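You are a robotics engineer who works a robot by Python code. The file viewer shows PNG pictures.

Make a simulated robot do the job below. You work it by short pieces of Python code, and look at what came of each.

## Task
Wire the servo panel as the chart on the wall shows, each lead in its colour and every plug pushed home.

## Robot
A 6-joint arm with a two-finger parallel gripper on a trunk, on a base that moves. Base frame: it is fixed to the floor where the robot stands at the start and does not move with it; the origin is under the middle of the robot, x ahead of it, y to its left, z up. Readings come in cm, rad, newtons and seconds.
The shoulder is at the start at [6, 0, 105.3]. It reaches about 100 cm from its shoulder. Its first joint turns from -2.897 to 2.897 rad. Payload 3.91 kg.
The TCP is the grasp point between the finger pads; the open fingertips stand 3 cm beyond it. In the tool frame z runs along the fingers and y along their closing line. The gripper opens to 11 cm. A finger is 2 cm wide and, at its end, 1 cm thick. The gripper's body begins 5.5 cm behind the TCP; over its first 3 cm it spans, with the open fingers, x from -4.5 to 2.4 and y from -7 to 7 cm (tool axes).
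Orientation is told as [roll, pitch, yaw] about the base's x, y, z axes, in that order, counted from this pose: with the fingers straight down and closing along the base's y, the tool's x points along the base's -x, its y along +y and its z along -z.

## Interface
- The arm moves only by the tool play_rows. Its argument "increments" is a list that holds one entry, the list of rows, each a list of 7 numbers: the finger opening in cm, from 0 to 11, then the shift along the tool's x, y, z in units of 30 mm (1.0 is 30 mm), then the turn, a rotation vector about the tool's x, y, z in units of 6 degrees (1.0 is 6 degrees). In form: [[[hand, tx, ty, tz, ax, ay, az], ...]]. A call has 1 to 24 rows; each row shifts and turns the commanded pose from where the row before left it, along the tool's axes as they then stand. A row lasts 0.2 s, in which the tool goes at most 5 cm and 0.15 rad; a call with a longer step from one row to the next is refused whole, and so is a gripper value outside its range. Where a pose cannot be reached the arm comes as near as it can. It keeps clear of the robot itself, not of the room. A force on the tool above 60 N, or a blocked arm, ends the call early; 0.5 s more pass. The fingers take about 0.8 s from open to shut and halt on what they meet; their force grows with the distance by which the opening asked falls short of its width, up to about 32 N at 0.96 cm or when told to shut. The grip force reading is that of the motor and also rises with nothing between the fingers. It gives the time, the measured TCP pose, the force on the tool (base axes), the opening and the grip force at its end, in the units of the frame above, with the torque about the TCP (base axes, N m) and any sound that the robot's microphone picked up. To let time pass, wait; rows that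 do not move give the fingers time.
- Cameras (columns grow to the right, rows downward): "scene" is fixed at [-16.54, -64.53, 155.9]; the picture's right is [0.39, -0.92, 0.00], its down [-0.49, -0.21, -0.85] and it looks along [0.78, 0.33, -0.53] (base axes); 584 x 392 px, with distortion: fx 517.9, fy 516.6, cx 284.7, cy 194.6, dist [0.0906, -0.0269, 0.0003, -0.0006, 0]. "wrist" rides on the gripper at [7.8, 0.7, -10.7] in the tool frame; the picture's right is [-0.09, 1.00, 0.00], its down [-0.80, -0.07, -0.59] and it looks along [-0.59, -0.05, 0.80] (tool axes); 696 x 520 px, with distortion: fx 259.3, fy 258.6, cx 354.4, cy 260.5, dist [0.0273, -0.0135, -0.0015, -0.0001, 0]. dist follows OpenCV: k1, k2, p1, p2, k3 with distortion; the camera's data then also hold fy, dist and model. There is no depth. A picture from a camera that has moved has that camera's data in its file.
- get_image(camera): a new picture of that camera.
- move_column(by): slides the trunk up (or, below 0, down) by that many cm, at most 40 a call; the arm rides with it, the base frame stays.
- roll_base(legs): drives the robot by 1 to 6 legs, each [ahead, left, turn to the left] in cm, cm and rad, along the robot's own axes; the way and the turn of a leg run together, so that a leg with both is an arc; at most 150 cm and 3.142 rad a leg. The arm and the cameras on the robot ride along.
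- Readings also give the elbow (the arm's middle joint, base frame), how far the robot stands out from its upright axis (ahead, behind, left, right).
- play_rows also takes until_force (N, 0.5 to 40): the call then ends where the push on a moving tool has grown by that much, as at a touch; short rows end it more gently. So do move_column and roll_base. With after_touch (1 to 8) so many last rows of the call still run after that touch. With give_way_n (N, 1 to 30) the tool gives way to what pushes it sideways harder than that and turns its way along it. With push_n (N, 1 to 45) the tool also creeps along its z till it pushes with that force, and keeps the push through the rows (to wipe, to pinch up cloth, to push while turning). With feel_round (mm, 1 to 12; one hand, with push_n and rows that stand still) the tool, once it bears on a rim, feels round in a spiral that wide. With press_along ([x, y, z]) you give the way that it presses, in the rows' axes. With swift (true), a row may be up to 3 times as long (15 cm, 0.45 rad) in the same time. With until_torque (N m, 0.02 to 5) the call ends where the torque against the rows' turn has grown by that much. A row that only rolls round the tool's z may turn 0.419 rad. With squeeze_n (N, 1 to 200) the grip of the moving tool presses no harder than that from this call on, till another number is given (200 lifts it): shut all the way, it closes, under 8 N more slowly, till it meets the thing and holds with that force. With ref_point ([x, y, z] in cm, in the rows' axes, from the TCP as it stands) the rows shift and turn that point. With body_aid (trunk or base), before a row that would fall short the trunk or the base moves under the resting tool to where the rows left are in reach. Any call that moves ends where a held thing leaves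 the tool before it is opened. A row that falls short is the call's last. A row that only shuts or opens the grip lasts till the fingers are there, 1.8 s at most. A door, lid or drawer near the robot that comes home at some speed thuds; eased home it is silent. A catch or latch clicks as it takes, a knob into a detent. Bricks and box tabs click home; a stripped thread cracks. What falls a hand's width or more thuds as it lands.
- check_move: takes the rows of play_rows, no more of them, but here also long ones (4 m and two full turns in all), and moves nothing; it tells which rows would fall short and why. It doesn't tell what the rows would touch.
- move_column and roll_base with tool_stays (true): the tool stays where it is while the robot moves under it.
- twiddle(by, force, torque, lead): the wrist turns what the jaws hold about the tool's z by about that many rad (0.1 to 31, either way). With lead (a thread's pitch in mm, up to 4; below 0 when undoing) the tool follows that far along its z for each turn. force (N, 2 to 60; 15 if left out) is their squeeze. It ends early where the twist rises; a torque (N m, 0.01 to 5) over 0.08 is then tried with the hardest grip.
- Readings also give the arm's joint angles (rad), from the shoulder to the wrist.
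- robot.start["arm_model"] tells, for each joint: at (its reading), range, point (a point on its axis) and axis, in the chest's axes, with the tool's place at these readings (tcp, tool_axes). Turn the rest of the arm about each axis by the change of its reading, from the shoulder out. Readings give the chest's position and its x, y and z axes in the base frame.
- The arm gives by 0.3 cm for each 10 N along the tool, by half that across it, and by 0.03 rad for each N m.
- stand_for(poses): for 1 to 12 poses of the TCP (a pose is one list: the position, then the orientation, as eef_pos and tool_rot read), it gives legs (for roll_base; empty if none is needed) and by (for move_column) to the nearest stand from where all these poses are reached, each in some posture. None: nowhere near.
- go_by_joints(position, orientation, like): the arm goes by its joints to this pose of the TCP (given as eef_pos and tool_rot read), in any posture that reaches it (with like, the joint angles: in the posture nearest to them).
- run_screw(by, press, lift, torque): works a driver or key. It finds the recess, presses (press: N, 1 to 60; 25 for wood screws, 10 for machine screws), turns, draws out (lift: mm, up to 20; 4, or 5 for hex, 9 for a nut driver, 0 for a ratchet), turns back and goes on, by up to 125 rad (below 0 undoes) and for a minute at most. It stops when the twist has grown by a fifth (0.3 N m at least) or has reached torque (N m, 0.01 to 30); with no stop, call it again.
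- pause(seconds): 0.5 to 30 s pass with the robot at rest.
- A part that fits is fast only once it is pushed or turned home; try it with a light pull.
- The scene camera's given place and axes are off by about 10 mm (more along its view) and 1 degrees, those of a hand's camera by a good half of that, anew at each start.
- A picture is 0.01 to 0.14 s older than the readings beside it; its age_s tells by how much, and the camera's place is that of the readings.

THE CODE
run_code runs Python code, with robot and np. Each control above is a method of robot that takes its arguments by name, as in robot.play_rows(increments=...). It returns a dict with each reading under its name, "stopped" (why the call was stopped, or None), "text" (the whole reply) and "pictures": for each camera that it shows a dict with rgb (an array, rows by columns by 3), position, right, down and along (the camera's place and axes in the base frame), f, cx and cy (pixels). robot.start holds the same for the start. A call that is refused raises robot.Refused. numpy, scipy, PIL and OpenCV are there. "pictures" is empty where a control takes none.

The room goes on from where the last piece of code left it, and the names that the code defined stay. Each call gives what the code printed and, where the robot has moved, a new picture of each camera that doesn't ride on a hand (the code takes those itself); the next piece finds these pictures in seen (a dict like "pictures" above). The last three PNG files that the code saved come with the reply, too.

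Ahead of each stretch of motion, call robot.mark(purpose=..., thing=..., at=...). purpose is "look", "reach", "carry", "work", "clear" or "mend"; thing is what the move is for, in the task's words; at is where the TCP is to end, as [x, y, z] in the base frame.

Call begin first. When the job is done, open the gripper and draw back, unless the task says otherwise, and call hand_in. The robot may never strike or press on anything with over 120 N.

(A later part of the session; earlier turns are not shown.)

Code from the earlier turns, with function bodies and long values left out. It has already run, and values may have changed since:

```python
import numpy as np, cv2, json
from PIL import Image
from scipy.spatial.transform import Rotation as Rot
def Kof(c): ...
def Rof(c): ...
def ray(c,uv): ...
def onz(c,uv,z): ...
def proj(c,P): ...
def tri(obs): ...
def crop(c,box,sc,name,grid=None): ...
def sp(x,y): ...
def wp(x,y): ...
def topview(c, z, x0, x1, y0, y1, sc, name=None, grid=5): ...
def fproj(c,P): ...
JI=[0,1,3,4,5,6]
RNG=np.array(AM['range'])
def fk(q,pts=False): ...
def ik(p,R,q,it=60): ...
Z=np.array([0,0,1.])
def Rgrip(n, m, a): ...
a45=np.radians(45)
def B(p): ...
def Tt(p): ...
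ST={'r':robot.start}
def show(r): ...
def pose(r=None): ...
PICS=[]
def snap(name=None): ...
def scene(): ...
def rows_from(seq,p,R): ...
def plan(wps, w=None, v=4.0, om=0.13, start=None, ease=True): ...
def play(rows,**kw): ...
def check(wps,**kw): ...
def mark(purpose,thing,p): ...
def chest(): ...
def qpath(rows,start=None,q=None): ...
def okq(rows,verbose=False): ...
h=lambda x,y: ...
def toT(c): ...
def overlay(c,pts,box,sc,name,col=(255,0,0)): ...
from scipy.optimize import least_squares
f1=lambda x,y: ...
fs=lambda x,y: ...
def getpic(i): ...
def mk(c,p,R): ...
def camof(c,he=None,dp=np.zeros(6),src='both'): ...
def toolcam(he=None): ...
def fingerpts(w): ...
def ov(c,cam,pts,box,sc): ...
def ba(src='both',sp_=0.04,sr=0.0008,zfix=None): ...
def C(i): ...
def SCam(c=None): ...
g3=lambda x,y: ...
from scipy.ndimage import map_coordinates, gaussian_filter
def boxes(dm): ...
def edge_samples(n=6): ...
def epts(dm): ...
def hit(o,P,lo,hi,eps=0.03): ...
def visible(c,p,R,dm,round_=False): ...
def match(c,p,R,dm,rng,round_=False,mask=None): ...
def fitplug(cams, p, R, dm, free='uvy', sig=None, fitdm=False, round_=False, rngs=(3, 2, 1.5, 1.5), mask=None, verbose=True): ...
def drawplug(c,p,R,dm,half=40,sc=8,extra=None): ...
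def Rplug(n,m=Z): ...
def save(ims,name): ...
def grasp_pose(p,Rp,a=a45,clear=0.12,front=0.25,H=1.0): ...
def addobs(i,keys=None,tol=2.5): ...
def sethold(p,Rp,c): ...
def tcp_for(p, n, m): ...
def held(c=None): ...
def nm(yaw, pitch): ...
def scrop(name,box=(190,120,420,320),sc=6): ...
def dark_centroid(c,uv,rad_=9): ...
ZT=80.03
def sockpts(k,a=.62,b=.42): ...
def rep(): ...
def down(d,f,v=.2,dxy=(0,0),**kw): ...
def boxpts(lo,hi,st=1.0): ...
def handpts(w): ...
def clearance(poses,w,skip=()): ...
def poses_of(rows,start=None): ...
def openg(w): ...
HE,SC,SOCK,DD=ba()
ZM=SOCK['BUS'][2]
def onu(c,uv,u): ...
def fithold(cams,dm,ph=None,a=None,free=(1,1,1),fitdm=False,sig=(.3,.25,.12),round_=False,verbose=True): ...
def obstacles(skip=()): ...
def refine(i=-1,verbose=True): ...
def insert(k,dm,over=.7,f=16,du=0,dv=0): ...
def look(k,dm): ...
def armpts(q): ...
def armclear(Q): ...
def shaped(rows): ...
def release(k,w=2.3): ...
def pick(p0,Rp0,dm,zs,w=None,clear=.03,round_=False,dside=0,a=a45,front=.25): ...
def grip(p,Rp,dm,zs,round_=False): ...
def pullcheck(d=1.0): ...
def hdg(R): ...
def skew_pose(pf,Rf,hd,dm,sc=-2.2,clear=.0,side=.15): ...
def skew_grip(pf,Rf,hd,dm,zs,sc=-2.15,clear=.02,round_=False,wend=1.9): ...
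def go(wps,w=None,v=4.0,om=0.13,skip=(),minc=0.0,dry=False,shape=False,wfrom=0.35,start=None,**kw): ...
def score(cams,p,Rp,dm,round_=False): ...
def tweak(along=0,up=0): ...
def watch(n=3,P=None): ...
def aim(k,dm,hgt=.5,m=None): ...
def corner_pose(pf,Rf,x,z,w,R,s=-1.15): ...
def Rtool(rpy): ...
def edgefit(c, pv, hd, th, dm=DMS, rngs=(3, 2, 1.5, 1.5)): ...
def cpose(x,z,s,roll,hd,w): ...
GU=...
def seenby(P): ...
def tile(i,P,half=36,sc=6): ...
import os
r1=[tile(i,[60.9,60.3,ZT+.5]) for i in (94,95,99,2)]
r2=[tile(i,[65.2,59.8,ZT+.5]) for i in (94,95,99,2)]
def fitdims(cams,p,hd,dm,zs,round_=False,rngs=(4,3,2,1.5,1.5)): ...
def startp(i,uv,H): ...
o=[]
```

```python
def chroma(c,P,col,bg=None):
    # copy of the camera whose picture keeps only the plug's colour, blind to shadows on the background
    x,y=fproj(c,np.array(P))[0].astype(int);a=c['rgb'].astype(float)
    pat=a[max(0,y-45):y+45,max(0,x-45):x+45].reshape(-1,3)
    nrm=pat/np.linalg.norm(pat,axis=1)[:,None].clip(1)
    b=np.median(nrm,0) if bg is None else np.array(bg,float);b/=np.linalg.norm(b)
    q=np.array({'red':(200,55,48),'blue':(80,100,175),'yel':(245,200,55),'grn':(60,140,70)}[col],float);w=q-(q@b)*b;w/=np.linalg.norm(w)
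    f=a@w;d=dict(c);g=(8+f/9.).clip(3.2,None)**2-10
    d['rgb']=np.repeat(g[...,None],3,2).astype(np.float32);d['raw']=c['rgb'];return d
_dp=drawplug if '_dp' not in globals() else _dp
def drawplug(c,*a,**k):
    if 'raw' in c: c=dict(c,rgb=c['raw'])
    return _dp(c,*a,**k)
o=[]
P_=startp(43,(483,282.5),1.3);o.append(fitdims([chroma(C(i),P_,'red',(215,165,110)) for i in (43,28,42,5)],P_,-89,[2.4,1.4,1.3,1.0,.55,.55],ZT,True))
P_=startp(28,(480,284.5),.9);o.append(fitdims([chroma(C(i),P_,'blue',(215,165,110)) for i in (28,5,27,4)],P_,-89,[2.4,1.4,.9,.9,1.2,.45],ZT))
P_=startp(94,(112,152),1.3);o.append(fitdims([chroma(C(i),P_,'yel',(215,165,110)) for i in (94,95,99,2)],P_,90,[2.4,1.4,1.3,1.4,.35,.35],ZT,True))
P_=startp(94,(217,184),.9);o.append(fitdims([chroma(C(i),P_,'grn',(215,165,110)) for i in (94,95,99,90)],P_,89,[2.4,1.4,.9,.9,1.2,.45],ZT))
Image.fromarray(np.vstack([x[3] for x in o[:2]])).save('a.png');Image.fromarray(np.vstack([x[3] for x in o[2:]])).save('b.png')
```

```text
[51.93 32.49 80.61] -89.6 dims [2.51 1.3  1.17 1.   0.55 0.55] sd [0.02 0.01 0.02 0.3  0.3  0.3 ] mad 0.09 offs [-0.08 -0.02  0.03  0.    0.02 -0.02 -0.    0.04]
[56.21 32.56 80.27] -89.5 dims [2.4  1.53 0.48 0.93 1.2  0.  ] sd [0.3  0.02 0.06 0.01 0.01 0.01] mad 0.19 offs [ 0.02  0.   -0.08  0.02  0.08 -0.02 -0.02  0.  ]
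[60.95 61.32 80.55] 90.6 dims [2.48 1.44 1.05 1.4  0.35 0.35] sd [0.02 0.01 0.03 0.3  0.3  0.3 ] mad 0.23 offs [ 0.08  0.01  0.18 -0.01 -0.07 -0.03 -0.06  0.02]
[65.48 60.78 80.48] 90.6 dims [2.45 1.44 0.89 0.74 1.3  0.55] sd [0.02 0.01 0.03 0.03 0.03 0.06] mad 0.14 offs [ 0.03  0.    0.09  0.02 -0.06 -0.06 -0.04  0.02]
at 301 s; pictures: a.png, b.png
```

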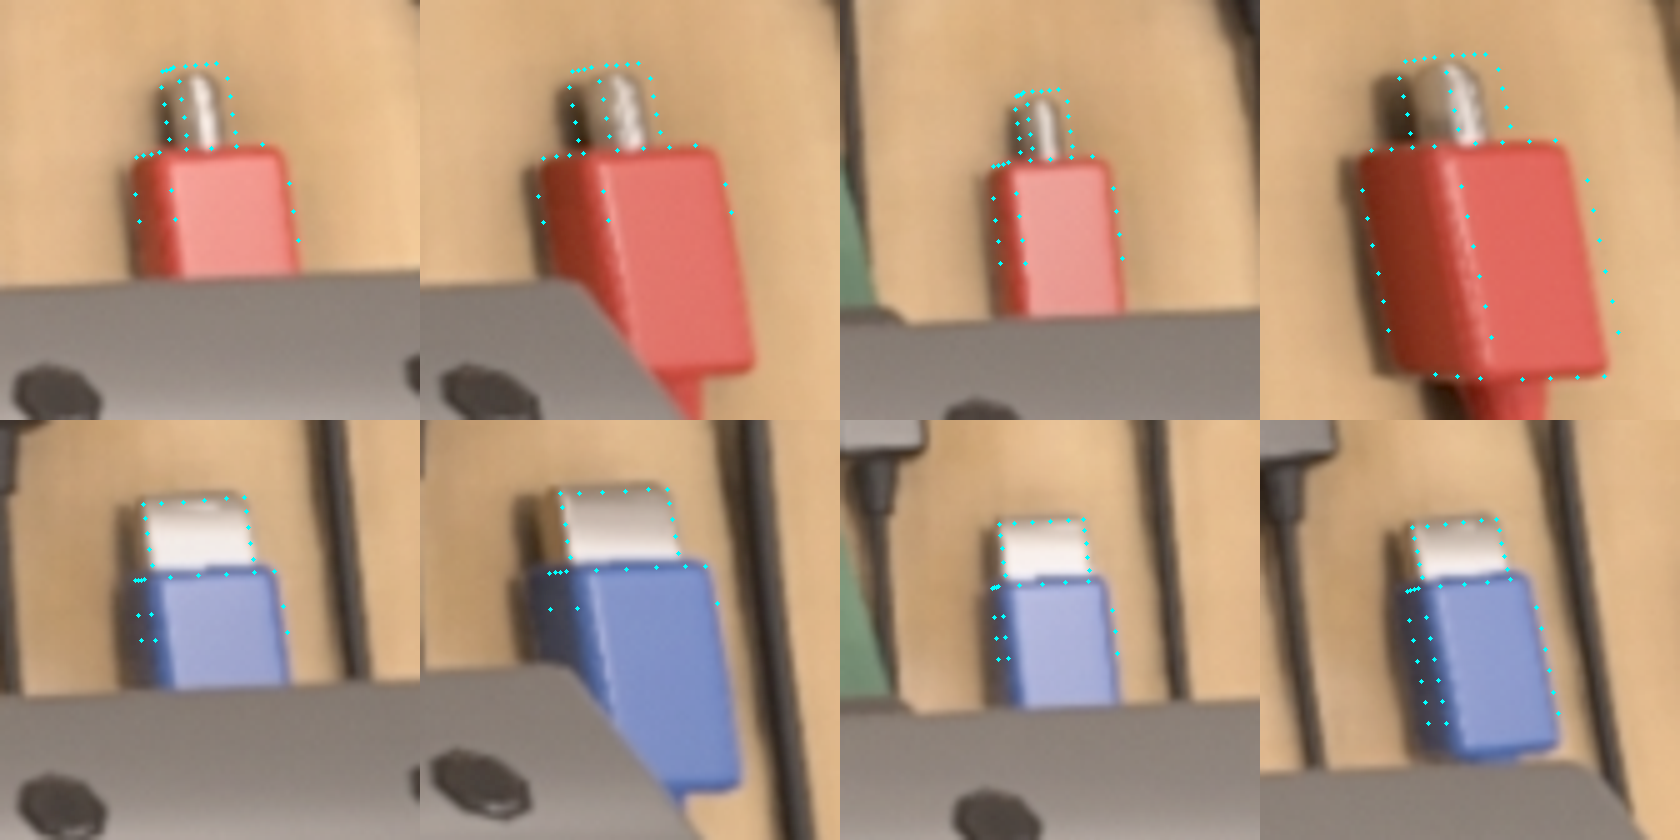

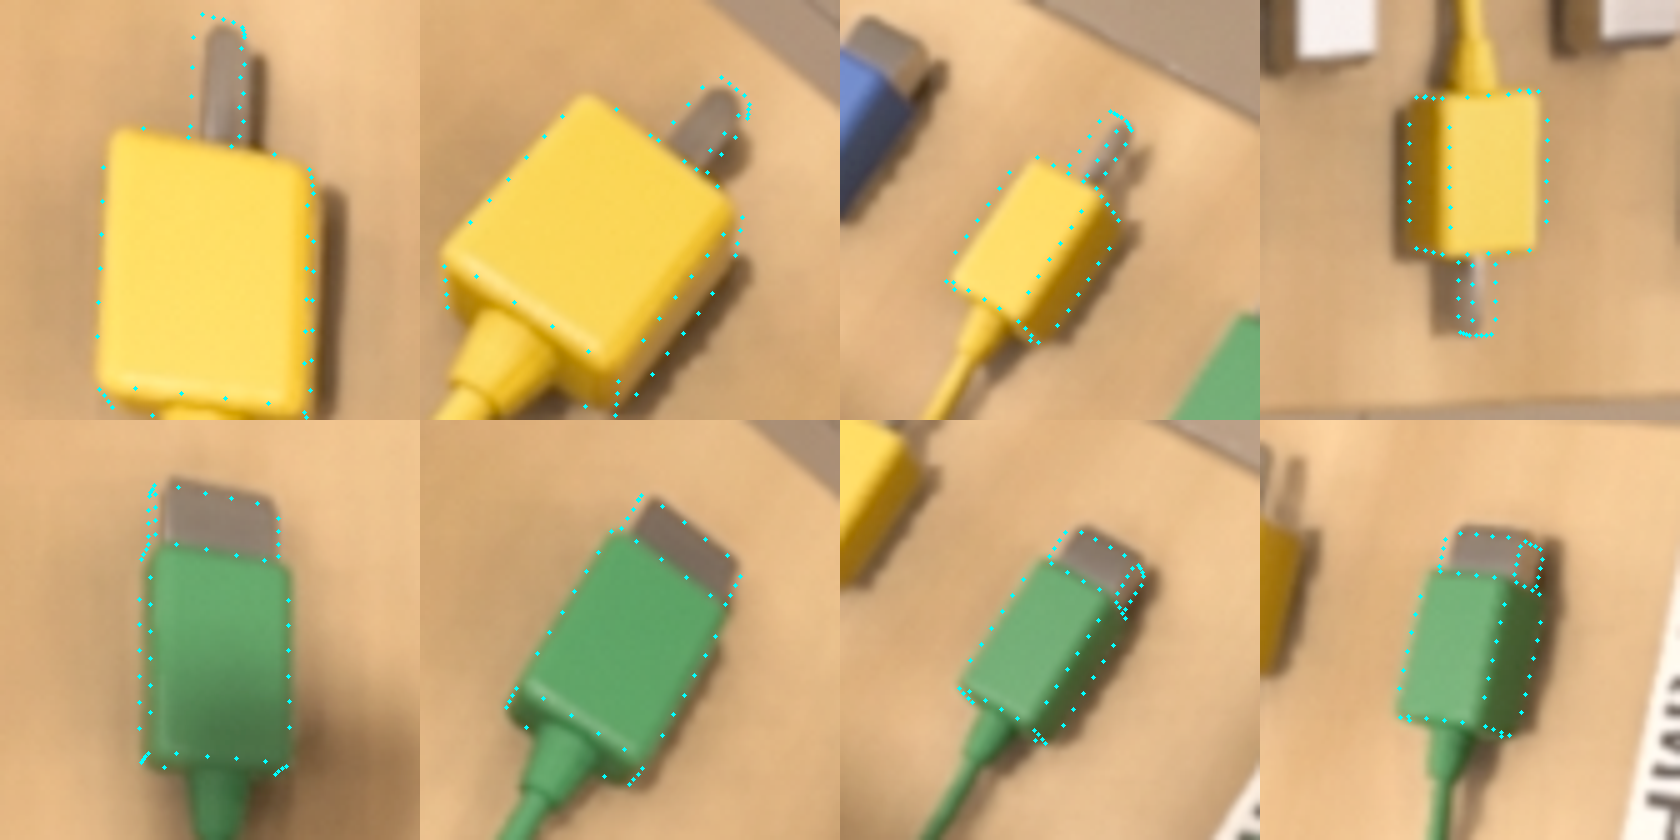

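```python
def silw(i,P,hd,col,H=1.1,ss=(-.6,-.9,-1.2,-1.5)):
    c=C(i);n=nm(hd,0)[0];l=np.cross(Z,n);out=[]
    a=c['rgb'].astype(float)
    for s_ in ss:
        Q=np.array([P[0],P[1],ZT+H/2])+s_*n
        if fproj(c,Q)[0][1]>300: continue
        d=c['position']-Q;d-=n*(d@n);D=np.linalg.norm(d);d/=D;e=np.cross(d,n)
        t=np.arange(-1.7,1.7,.01);uv=fproj(c,Q+t[:,None]*e)
        rgb=np.stack([map_coordinates(a[...,ch],[uv[:,1],uv[:,0]],order=3,mode='nearest') for ch in range(3)],-1)
        bg=(rgb[:15].mean(0)+rgb[-15:].mean(0));bg/=np.linalg.norm(bg)
        q=rgb[150:190].mean(0);w=q-(q@bg)*bg;w/=np.linalg.norm(w);f=rgb@w
        m=f>.25*f.max();j=np.where(m)[0];j0,j1=j[0],j[-1]
        px=np.linalg.norm(uv[170]-uv[171]);k=int(2.2/px)
        lo=np.argmax(f>.5*f[j0+k]);hi=len(f)-1-np.argmax(f[::-1]>.5*f[j1-k])
        out.append((np.degrees(np.arccos(abs(d[2]))),t[hi]-t[lo],(t[hi]+t[lo])/2))
    return np.mean(out,0).round(2) if out else None
for nme,P_,hd,idx in (('red R',(51.93,32.5),-89.5,(43,44,42,28,29,27,5,6,4,3)),('red L',(52.0,61.5),90,(99,97,90,57,2)),('blue R',(56.25,32.5),-89.5,(28,29,27,5,6,4,7,3)),('blue L',(56.4,61.5),90,(99,97,90,57,2)),('yel L',(60.95,61.3),90.5,(94,95,96,99,97,90,57,2)),('grn L',(65.5,60.8),90.5,(94,95,96,99,97,90,57))):
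    A=[]
    for i in idx:
        try:
            o=silw(i,P_,hd,None)
            if o is not None: A.append(o)
        except Exception as e: pass
    A=np.array(A);ph_=np.radians(A[:,0]);r_=.12
    x=np.linalg.lstsq(np.c_[np.cos(ph_),np.sin(ph_)],A[:,1]-2*r_,rcond=None)[0]+2*r_
    print(nme,A.tolist(),'W,H',x.round(2),'H if W=1.4',np.round(((A[:,1]-2*r_-(1.4-2*r_)*np.cos(ph_))/np.sin(ph_)+2*r_),2))
```

```text
red R [[21.38, 1.68, -0.08], [21.14, 1.68, -0.09], [17.8, 1.64, 0.02], [33.19, 1.71, -0.01], [33.6, 1.72, 0.03], [28.92, 1.72, 0.02], [43.36, 1.67, 0.04], [43.3, 1.65, -0.0], [37.58, 1.7, 0.03], [42.13, 1.68, 0.04]] W,H [1.49 1.01] H if W=1.4 [1.23 1.23 1.21 1.15 1.17 1.2  1.09 1.06 1.13 1.1 ]
red L [[51.1, 1.58, -0.1], [48.69, 1.61, -0.06], [56.31, 1.57, -0.06], [57.12, 1.55, -0.06], [45.99, 1.62, -0.02]] W,H [1.33 1.1 ] H if W=1.4 [1.03 1.04 1.07 1.05 1.04]
blue R [[21.24, 1.51, 0.05], [21.66, 1.5, 0.07], [18.23, 1.52, 0.1], [33.97, 1.6, 0.1], [33.86, 1.59, 0.06], [28.87, 1.44, 0.03], [24.03, 1.5, 0.08], [35.24, 1.66, 0.14]] W,H [1.22 1.2 ] H if W=1.4 [0.76 0.73 0.81 0.95 0.93 0.62 0.73 1.06]
blue L [[45.29, 1.63, -0.09], [42.73, 1.65, -0.08], [51.92, 1.62, -0.07], [52.87, 1.61, -0.06], [39.78, 1.68, -0.06]] W,H [1.39 1.08] H if W=1.4 [1.05 1.06 1.08 1.08 1.1 ]
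yel L [[5.48, 1.53, -0.07], [14.46, 1.62, -0.12], [14.68, 1.67, -0.16], [37.6, 1.74, -0.04], [34.98, 1.75, -0.06], [46.19, 1.68, -0.07], [47.32, 1.68, -0.06], [31.85, 1.73, -0.03]] W,H [1.47 1.08] H if W=1.4 [1.66 1.27 1.45 1.19 1.22 1.12 1.13 1.2 ]
grn L [[9.63, 1.53, -0.07], [1.05, 1.5, -0.07], [0.86, 1.51, -0.11], [28.08, 1.57, 0.08], [25.59, 1.55, 0.03], [39.06, 1.65, -0.0], [40.38, 1.63, 0.0]] W,H [1.46 0.89] H if W=1.4 [1.11 5.71 7.58 0.89 0.85 1.05 1.02]
at 301 s; pictures: none, as the robot has not moved
```

```python
DMR=np.array([2.42,1.4,1.0,.95,.55,.55]);DMY=np.array([2.42,1.4,1.0,1.35,.35,.35]);DMU=np.array([2.42,1.4,1.0,.95,1.2,.45]);DMG=np.array([2.42,1.4,1.0,.85,1.15,.5])
def simpath(wps,start,q,dz=0,v=3.,om=.13,pr=4,w=1.4,skip=()):
    old=ST['r'];r2=dict(old);r2['chest position']=list(np.array(old['chest position'])+[0,0,dz]);ST['r']=r2
    try:
        rows=plan(wps,v=v,om=om,start=start);Q=qpath(rows,start,q)
        p,R=start;ps=[]
        for a in rows:
            p=p+R@np.array(a[1:4])*3;R=R@Rot.from_rotvec(np.radians(np.array(a[4:])*6)).as_matrix();ps.append((p,R))
        cl=sorted(armclear(Q)+clearance(ps,w,skip))
    finally: ST['r']=old
    lo=RNG[JI,0]+.02;hi=RNG[JI,1]-.02;bad=((Q[:,:6]<lo)|(Q[:,:6]>hi)).any(1)|(Q[:,6]>2e-3)
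    print('rows',len(rows),'BAD' if bad.any() else 'ok','elbow min',Q[:,2].min().round(2),'|wrist| min',np.abs(Q[:,4]).min().round(2),'max step',np.abs(np.diff(Q[:,:6],axis=0)).max().round(2) if len(Q)>1 else 0,'end',Q[-1].round(2),[c for c in cl if c[0]<1.2][:3])
    if pr==1: print(Q.round(2))
    qq=np.array(q,float);qq[JI]=Q[-1,:6];return wps[-1],qq
pL=np.array([51.95,61.5,ZT+.5]);RL=Rplug(nm(90,0)[0]);g,Rg=grasp_pose(pL,RL,clear=.03)
p,R=pose();q=ST['r']['joint angles']
w1=[(p-4.5*R[:,2],R),((70,59.5,92),Rgrip(*nm(135,48),a45)),(g+[0,-.6,3.2],Rg)]
st,q1=simpath(w1,(p,R),q,skip=['S1I'],w=2.1)
st,q1=simpath([(g,Rg)],st,q1)
ST['ph'],ST['a']=np.array([.5,0,3.9]),a45
u_=51.95
w2=[tcp_for((u_,58,85.5),*nm(90,8)),tcp_for((u_,52.5,92.5),*nm(90,30)),tcp_for((u_,43.5,97.5),*nm(90,52)),tcp_for((u_,35.3,99.6),*nm(90,68)),tcp_for((u_,34,101.5),*nm(90,70))]
st2,q2=simpath(w2,st,q1)
for dz in (0,3,6):
  for hd in (90,100,115):
    print('dz',dz,'hd',hd)
    st3,q3=simpath([tcp_for((56,35.5,105),*nm(90,70)),tcp_for((72.2,43.3,104.5),*nm(90,70))],st2,q2,dz)
    d=nm(61,0)[0];T_=np.array([72.2,39.3,0])
    st4,q4=simpath([tcp_for((72.4,43.5,103.2),*nm(90,70)),tcp_for(T_+9.3*d+100.8*Z,*nm(90,70)),tcp_for(T_+14.8*d+96.2*Z,*nm((90+hd)/2,74)),tcp_for(T_+18*d+91.5*Z,*nm(hd,82)),tcp_for(SOCK['12V']+[0,0,3.2],*nm(hd,90)),tcp_for(SOCK['12V'],*nm(hd,90))],st3,q3,dz)
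```

```text
rows 20 ok elbow min 0.95 |wrist| min 0.57 max step 0.13 end [-0.11  0.34  1.64  0.84  1.23  1.34  0.  ] []
rows 3 ok elbow min 1.65 |wrist| min 1.16 max step 0.03 end [-0.12  0.39  1.67  0.87  1.16  1.27  0.  ] [(0.03, 2, ('finger', 'table'))]
rows 13 ok elbow min 1.36 |wrist| min 1.18 max step 0.14 end [-0.16  0.17  1.36 -0.43  1.66  1.69  0.  ] []
dz 0 hd 90
rows 9 ok elbow min 0.51 |wrist| min 1.7 max step 0.14 end [-0.27  0.73  0.51 -0.46  1.98  1.65  0.  ] []
rows 11 BAD elbow min 0.19 |wrist| min 1.9 max step 0.15 end [-0.48  1.21  0.35 -0.73  1.9   1.91  0.  ] [(0.28, 10, ('finger', 'sup'))]
dz 0 hd 100
rows 9 ok elbow min 0.51 |wrist| min 1.7 max step 0.14 end [-0.27  0.73  0.51 -0.46  1.98  1.65  0.  ] []
rows 11 BAD elbow min 0.3 |wrist| min 1.7 max step 0.15 end [-0.5   1.1   0.59 -0.75  1.7   1.87  0.  ] [(0.28, 10, ('finger', 'sup'))]
dz 0 hd 115
rows 9 ok elbow min 0.51 |wrist| min 1.7 max step 0.14 end [-0.27  0.73  0.51 -0.46  1.98  1.65  0.  ] []
rows 11 BAD elbow min 0.33 |wrist| min 1.43 max step 0.15 end [-0.51  0.96  0.85 -0.79  1.43  1.78  0.  ] [(0.28, 10, ('finger', 'sup'))]
dz 3 hd 90
rows 9 ok elbow min 0.63 |wrist| min 1.62 max step 0.13 end [-0.27  0.7   0.63 -0.45  1.89  1.7   0.  ] []
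rows 11 ok elbow min 0.33 |wrist| min 1.85 max step 0.13 end [-0.48  1.22  0.42 -0.72  1.85  1.96  0.  ] [(0.28, 10, ('finger', 'sup'))]
dz 3 hd 100
rows 9 ok elbow min 0.63 |wrist| min 1.62 max step 0.13 end [-0.27  0.7   0.63 -0.45  1.89  1.7   0.  ] []
rows 11 ok elbow min 0.44 |wrist| min 1.66 max step 0.13 end [-0.5   1.11  0.64 -0.74  1.66  1.92  0.  ] [(0.28, 10, ('finger', 'sup'))]
dz 3 hd 115
rows 9 ok elbow min 0.63 |wrist| min 1.62 max step 0.13 end [-0.27  0.7   0.63 -0.45  1.89  1.7   0.  ] []
rows 11 ok elbow min 0.47 |wrist| min 1.39 max step 0.13 end [-0.51  0.99  0.89 -0.8   1.39  1.83  0.  ] [(0.28, 10, ('finger', 'sup'))]
dz 6 hd 90
rows 9 ok elbow min 0.73 |wrist| min 1.55 max step 0.12 end [-0.27  0.69  0.73 -0.44  1.81  1.74  0.  ] []
rows 11 ok elbow min 0.4 |wrist| min 1.78 max step 0.12 end [-0.49  1.23  0.47 -0.7   1.8   2.01  0.  ] [(0.28, 10, ('finger', 'sup'))]
dz 6 hd 100
rows 9 ok elbow min 0.73 |wrist| min 1.55 max step 0.12 end [-0.27  0.69  0.73 -0.44  1.81  1.74  0.  ] []
rows 11 ok elbow min 0.54 |wrist| min 1.61 max step 0.12 end [-0.5   1.14  0.68 -0.74  1.61  1.96  0.  ] [(0.28, 10, ('finger', 'sup'))]
dz 6 hd 115
rows 9 ok elbow min 0.73 |wrist| min 1.55 max step 0.12 end [-0.27  0.69  0.73 -0.44  1.81  1.74  0.  ] []
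rows 11 ok elbow min 0.58 |wrist| min 1.35 max step 0.12 end [-0.51  1.02  0.93 -0.81  1.35  1.88  0.  ] [(0.28, 10, ('finger', 'sup'))]
at 301 s; pictures: none, as the robot has not moved
```

```python
mark('reach','red lead',g)
go(w1,w=2.1,om=.145,minc=.5,skip=['S1I'])
snap('a.png');c=refine()
cc=chroma(c,pL,'red',(215,165,110))
p,Rp,_=fitplug([cc],pL,RL,DMR,'uvy',round_=True,rngs=(4,3,2,1.5))
save([drawplug(cc,p,Rp,DMR,35,8)],'c.png')
```

```text
rows 18 min elbow 0.95 wrist 0.57 1.5 clear [(1.15, 0, ('finger', 'plug S1O'))]
t 305.4 stop: None | tcp [51.89 57.7  86.04] F [-0.3  0.3  0.4] M [ 0.02  0.04 -0.03] w 2.09 gf 0.0 q [-0.099, 0.339, 0.0, 1.641, 0.85, 1.229, 1.321]
   > joints allow a turn about the tool's z of: [1.571, -4.189]
plug [52.   61.43 80.53] nose [-0.022  1.     0.   ] wide [-1.    -0.022  0.   ] n 30 mad 0.22 sd [0.033 0.019 0.016]
at 305 s; pictures: scene, a.png, c.png
```

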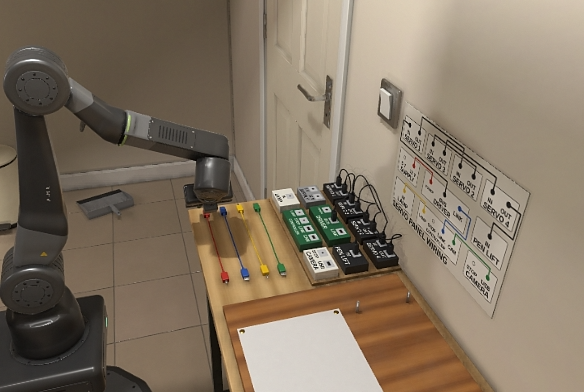

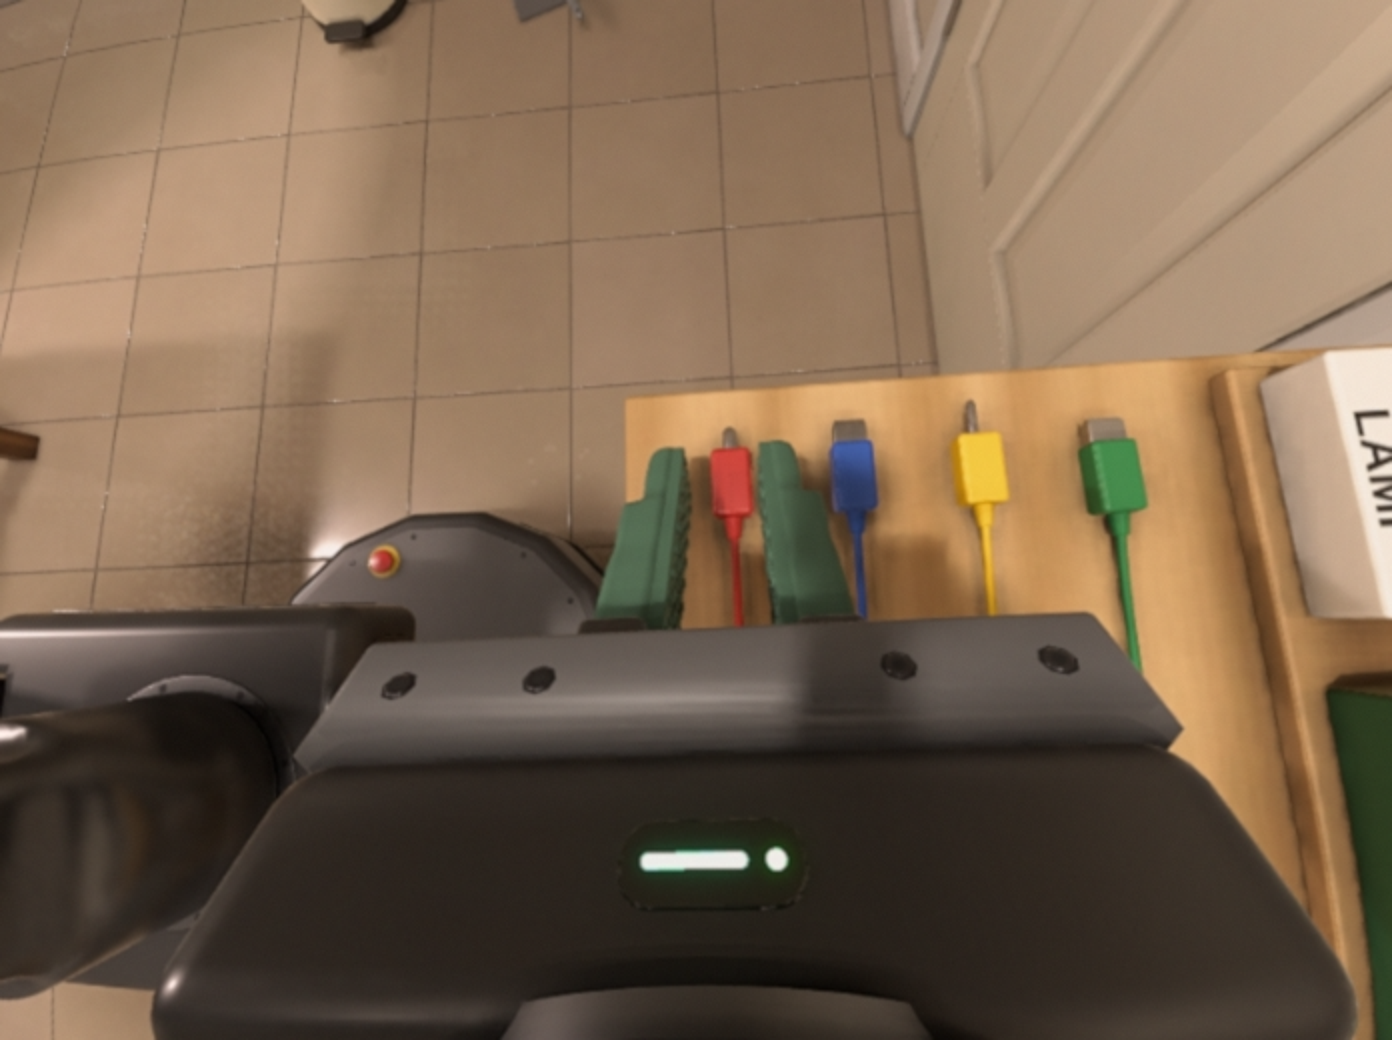

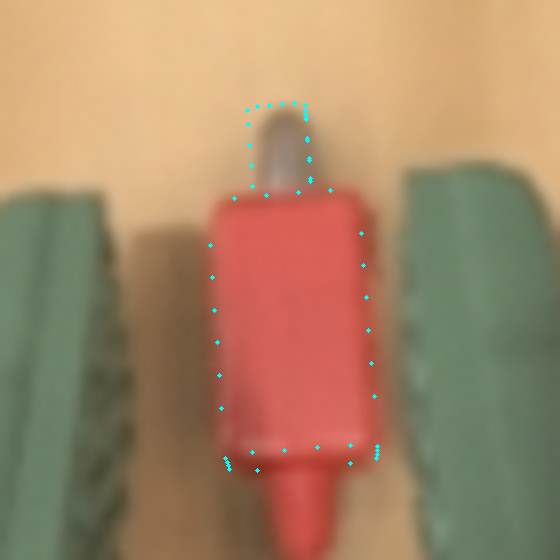

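```python
_fp=fitplug if '_fp' not in globals() else _fp
def fitplug(cams,p,*a,**k):
    if ST.get('col'): cams=[c if 'raw' in c else chroma(c,p,ST['col'],ST.get('bg',(215,165,110))) for c in cams]
    return _fp(cams,p,*a,**k)
ST['col']='red'
p,Rp=pick(p+[.03,0,0],Rplug(nm(90.5,0)[0]),DMR,ZT,clear=.06,round_=True)
```

```text
plug [51.98 61.42 80.53] nose [-0.029  1.     0.   ] wide [-1.    -0.029  0.   ] n 29 mad 0.22 sd [0.028 0.019 0.015] 
t 307.1 stop: None | tcp [52.3  58.4  82.76] F [-0.1  1.4  1.3] M [ 0.04  0.02 -0.01] w 2.1 gf 0.4 q [-0.112, 0.408, 0.0, 1.655, 0.871, 1.183, 1.248]
   > joints allow a turn about the tool's z of: [1.745, -4.189]
plug [52.13 61.42 80.53] nose [-0.004  1.     0.   ] wide [-1.    -0.004  0.   ] n 43 mad 0.24 sd [0.012 0.011 0.009] 
in tool [ 0.6  -0.14  3.79]
at 307 s; pictures: scene, c.png
```

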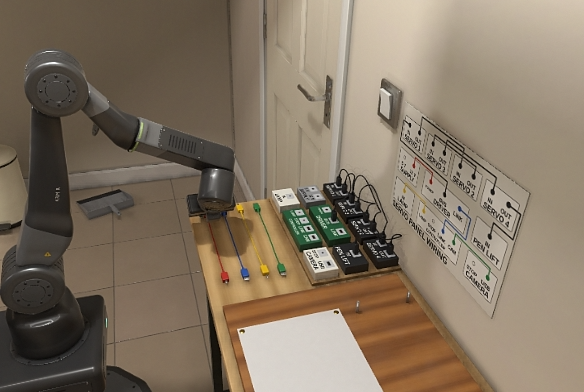

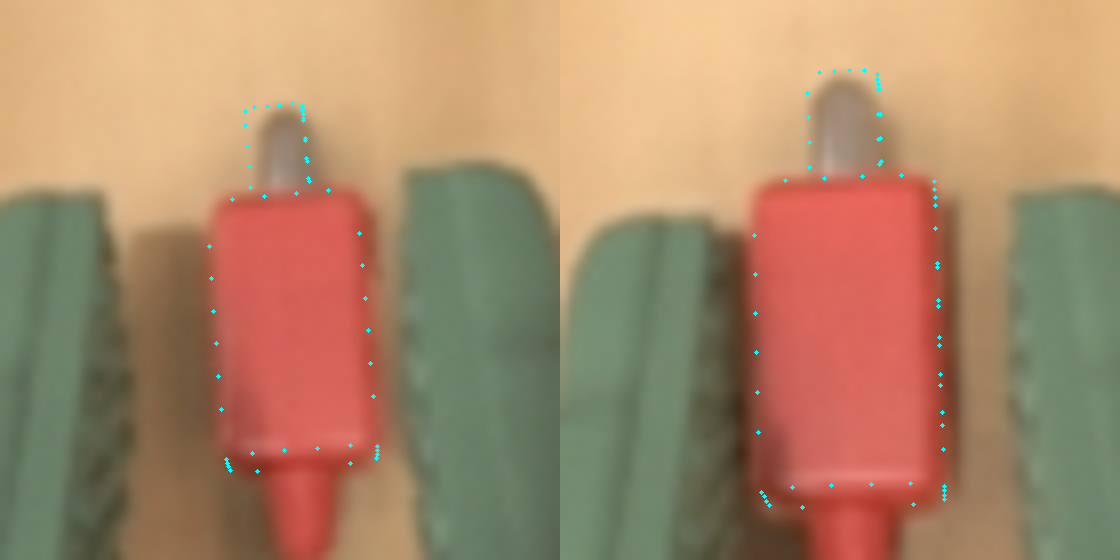

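```python
grip(p,Rp,DMR,ZT,round_=True);ST['col']=None
c=C(-1);print('corner over table',(c['tp2']+c['tR2']@np.array([-1,0,3]))[2]-ZT)
u_=52.0
end=tcp_for((72.2,43.3,104.9),*nm(90,70))
mark('carry','red lead',end[0])
w2=[tcp_for((u_,58,85.5),*nm(90,8)),tcp_for((u_,52.5,92.5),*nm(90,30)),tcp_for((u_,43.5,97.3),*nm(90,52)),tcp_for((u_,35.6,98.9),*nm(90,70))]
go(w2,v=2.6,om=.12,minc=.3)
r=robot.move_column(by=6);ST['r']=r;show(r)
c,s=watch(2,held()[0]+[0,-4,-19.2])
```

```text
t 307.9 stop: None | tcp [52.36 58.41 82.81] F [-0.7  0.2 -0.5] M [ 0.03  0.02 -0.02] w 1.38 gf 32.4 q [-0.113, 0.408, 0.0, 1.653, 0.869, 1.185, 1.25]
   > mean force: [-0.23, 0.01, -0.09]
   > joints allow a turn about the tool's z of: [1.745, -4.189]
plug [52.29 61.37 80.53] nose [-0.027  1.     0.   ] wide [-1.    -0.027  0.   ] n 33 mad 0.25 sd [0.009 0.013] 
hold [ 0.54 -0.02  3.84] 44.9
corner over table -0.0029199424838424193
rows 13 min elbow 1.37 wrist 1.2 1.64 clear [(1.03, 0, ('finger', 'table'))]
t 311.0 stop: None | tcp [ 51.85  36.59 103.2 ] F [-0.4  0.6  0.2] M [-0.02  0.01  0.  ] w 1.38 gf 31.7 q [-0.199, 0.173, 0.0, 1.422, -0.431, 1.62, 1.744]
   > joints allow a turn about the tool's z of: [1.222, -4.712]
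t 312.5 stop: None | tcp [ 52.    36.57 109.09] F [ 0.2 -0.3 -0.2] M [-0.    0.04  0.  ] w 1.38 gf 32.0 q [-0.197, 0.173, 0.0, 1.421, -0.429, 1.621, 1.742]
expected face [52.  31.4 86.2]
at 313 s; pictures: scene, b.png, a.png
```

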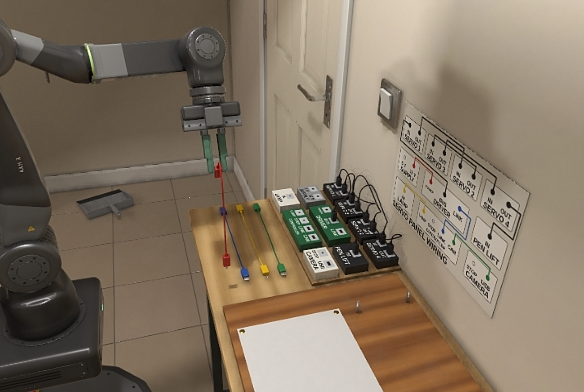

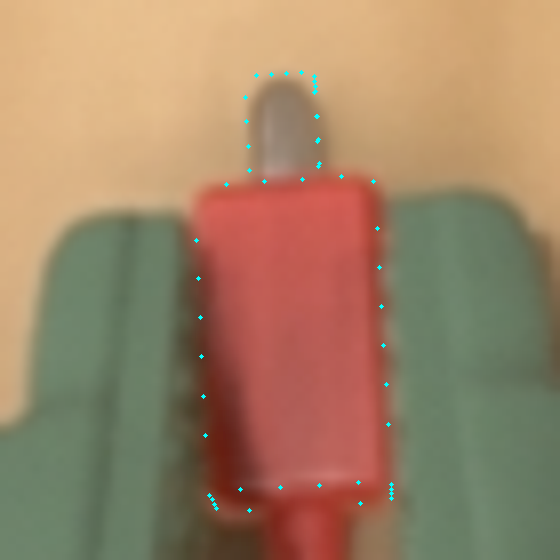

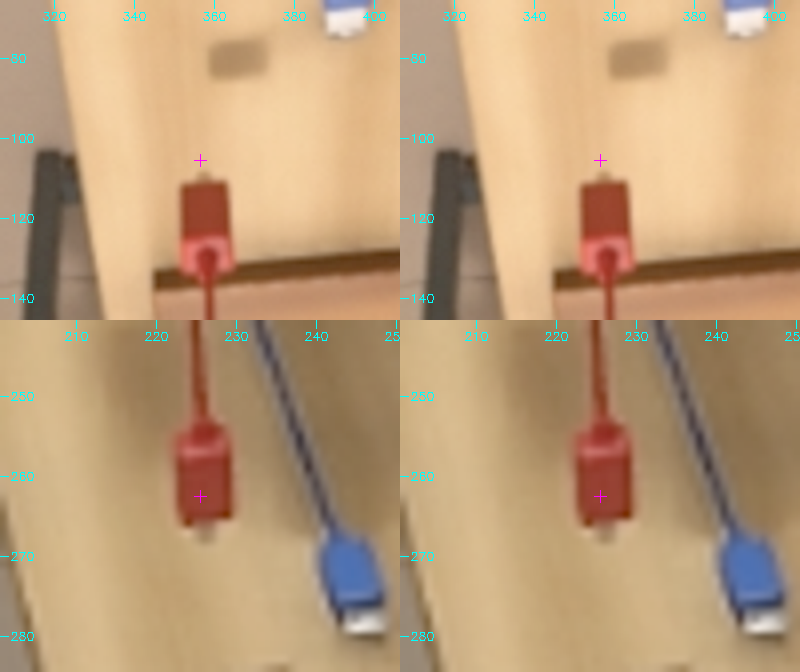

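```python
P,e=tri([(c,(357.6,112.0)),(s,(226.1,264.8))]);off=P-held()[0];print(P,e,off,held()[0],held()[1][:,0])
T_=np.array([72.3,39.4,0])
end=tcp_for((T_[0]-off[0],T_[1]-off[1],ZM+.95+1.2-off[2]),*nm(90,70));print(end[0])
go([end],v=1.8,om=.1,shape=True,minc=1)
c,s=watch(3,held()[0]+off)
```

```text
[51.93485794 30.86442589 86.23945651] [array([-0.5, -0. ]), array([ 0.3, -0. ])] [ -0.07186909  -4.58521336 -19.14026699] [ 52.00672703  35.44963925 105.3797235 ] [-0.00098535  0.34211555 -0.93965737]
[ 72.37186909  45.10581473 108.45146228]
rows 17 min elbow 0.7 wrist 1.63 1.83 clear []
t 316.5 stop: None | tcp [ 72.23  45.15 108.27] F [ 0.1  0.9 -0.2] M [-0.02  0.01 -0.01] w 1.38 gf 32.0 q [-0.276, 0.7, 0.0, 0.716, -0.435, 1.822, 1.745]
   > joints allow a turn about the tool's z of: [1.222, -4.712]
expected face [72.1 39.4 85.4]
at 320 s; pictures: scene, a.png
```

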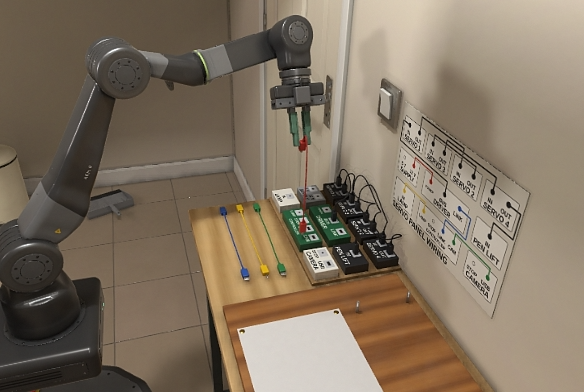

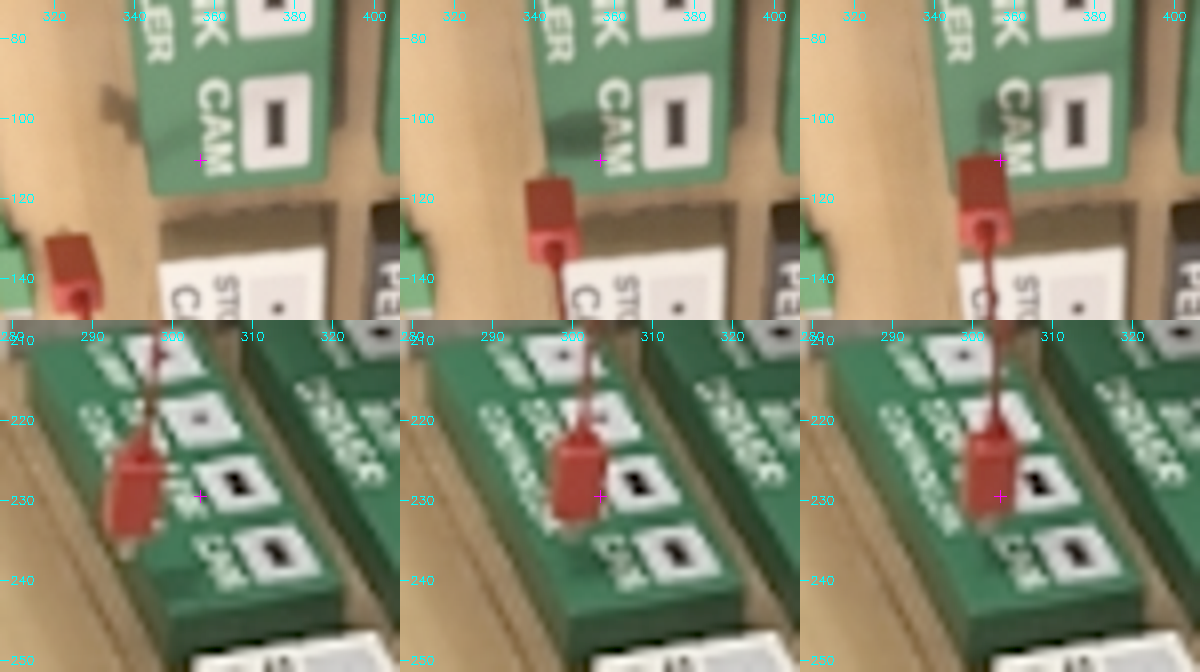

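```python
c,s=watch(3,held()[0]+off)
```

```text
expected face [72.1 39.4 85.4]
at 320 s; pictures: a.png
```

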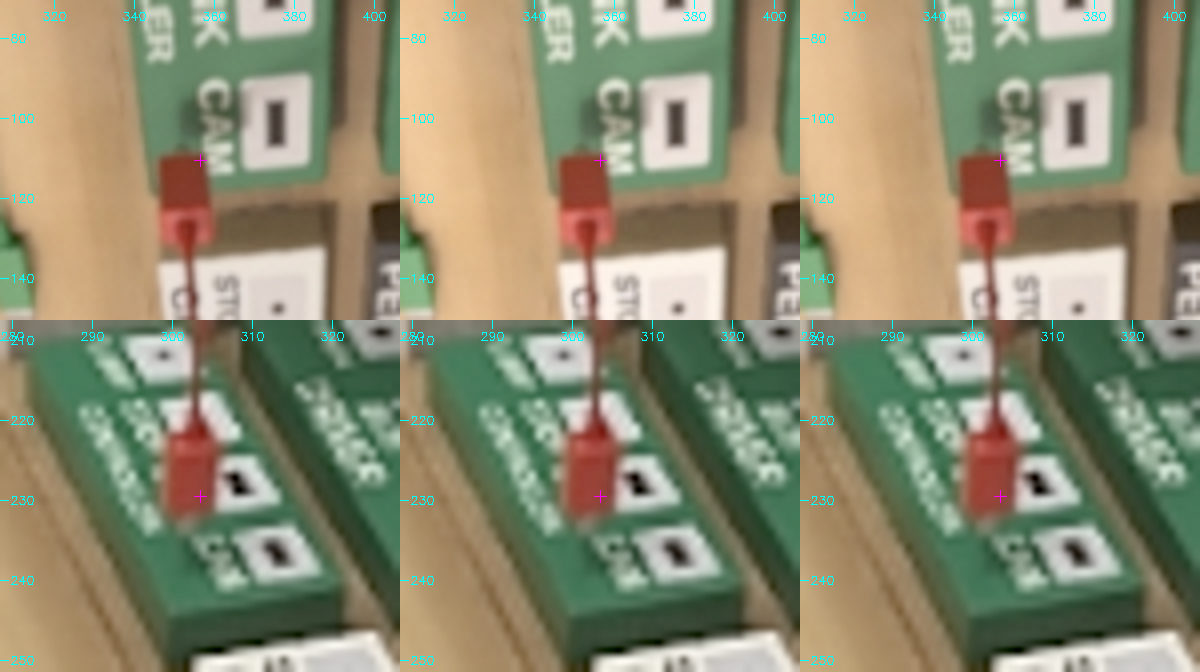

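```python
P,e=tri([(c,(352.5,110.5)),(s,(301.6,231.6))]);print(P,e,held()[0],P-held()[0])
k='12V';hd=96
T_=np.array([72.1,39.4,0]);d=SOCK[k]-T_;d[2]=0;D_=np.linalg.norm(d);d/=D_;print(D_)
hp=held()[0]
wps=[tcp_for((72.9,44.6,103.2),*nm(90,70)),tcp_for(T_+10*d+100.4*Z,*nm(90,70)),tcp_for(T_+15*d+95.8*Z,*nm(92,74)),tcp_for(T_+18*d+91.3*Z,*nm(hd,82)),tcp_for(SOCK[k]+[0,.6,3.0],*nm(hd,90))]
rows=go(wps,v=1.7,om=.11,minc=.5,dry=True)
```

```text
[71.57856073 39.46755881 85.2154674 ] [array([-0.3, -0.1]), array([ 0.2, -0. ])] [ 72.22177066  44.02135421 104.56196963] [ -0.64320993  -4.5537954  -19.34650223]
19.54164284448254
rows 17 min elbow 0.5 wrist 1.74 1.84 clear []
at 320 s; pictures: none, as the robot has not moved
```

```python
mark('carry','red plug to SUPPLY 12 V',wps[-1][0])
go(wps,v=1.7,om=.11,minc=.5)
snap('a.png');c=refine();s=scrop('b.png',(260,150,400,280),8)
ph,a,_=fithold([C(-1)],DMR,sig=(.2,.1,.03),round_=True)
hp,hR=held(c);save([drawplug(c,hp,hR,DMR,50,8,[SOCK[k]]),drawplug(s,hp,hR,DMR,20,20,[SOCK[k]])],'c.png')
```

```text
rows 17 min elbow 0.5 wrist 1.74 1.84 clear []
t 323.9 stop: None | tcp [81.47 59.32 89.83] F [0.2 0.9 0.3] M [ 0.03  0.01 -0.01] w 1.38 gf 32.6 q [-0.496, 1.152, 0.0, 0.539, -0.726, 1.74, 1.929]
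   > joints allow a turn about the tool's z of: [1.047, -4.887]
refine 6 [-0.007  0.009  0.016] mad 0.4
hold fit: along,up,pitch,side [-0.088  0.068 -0.081 -0.021] sd [0.038 0.099 0.04  0.008] mad 0.2 n 34
at 326 s; pictures: scene, a.png, b.png, c.png
```

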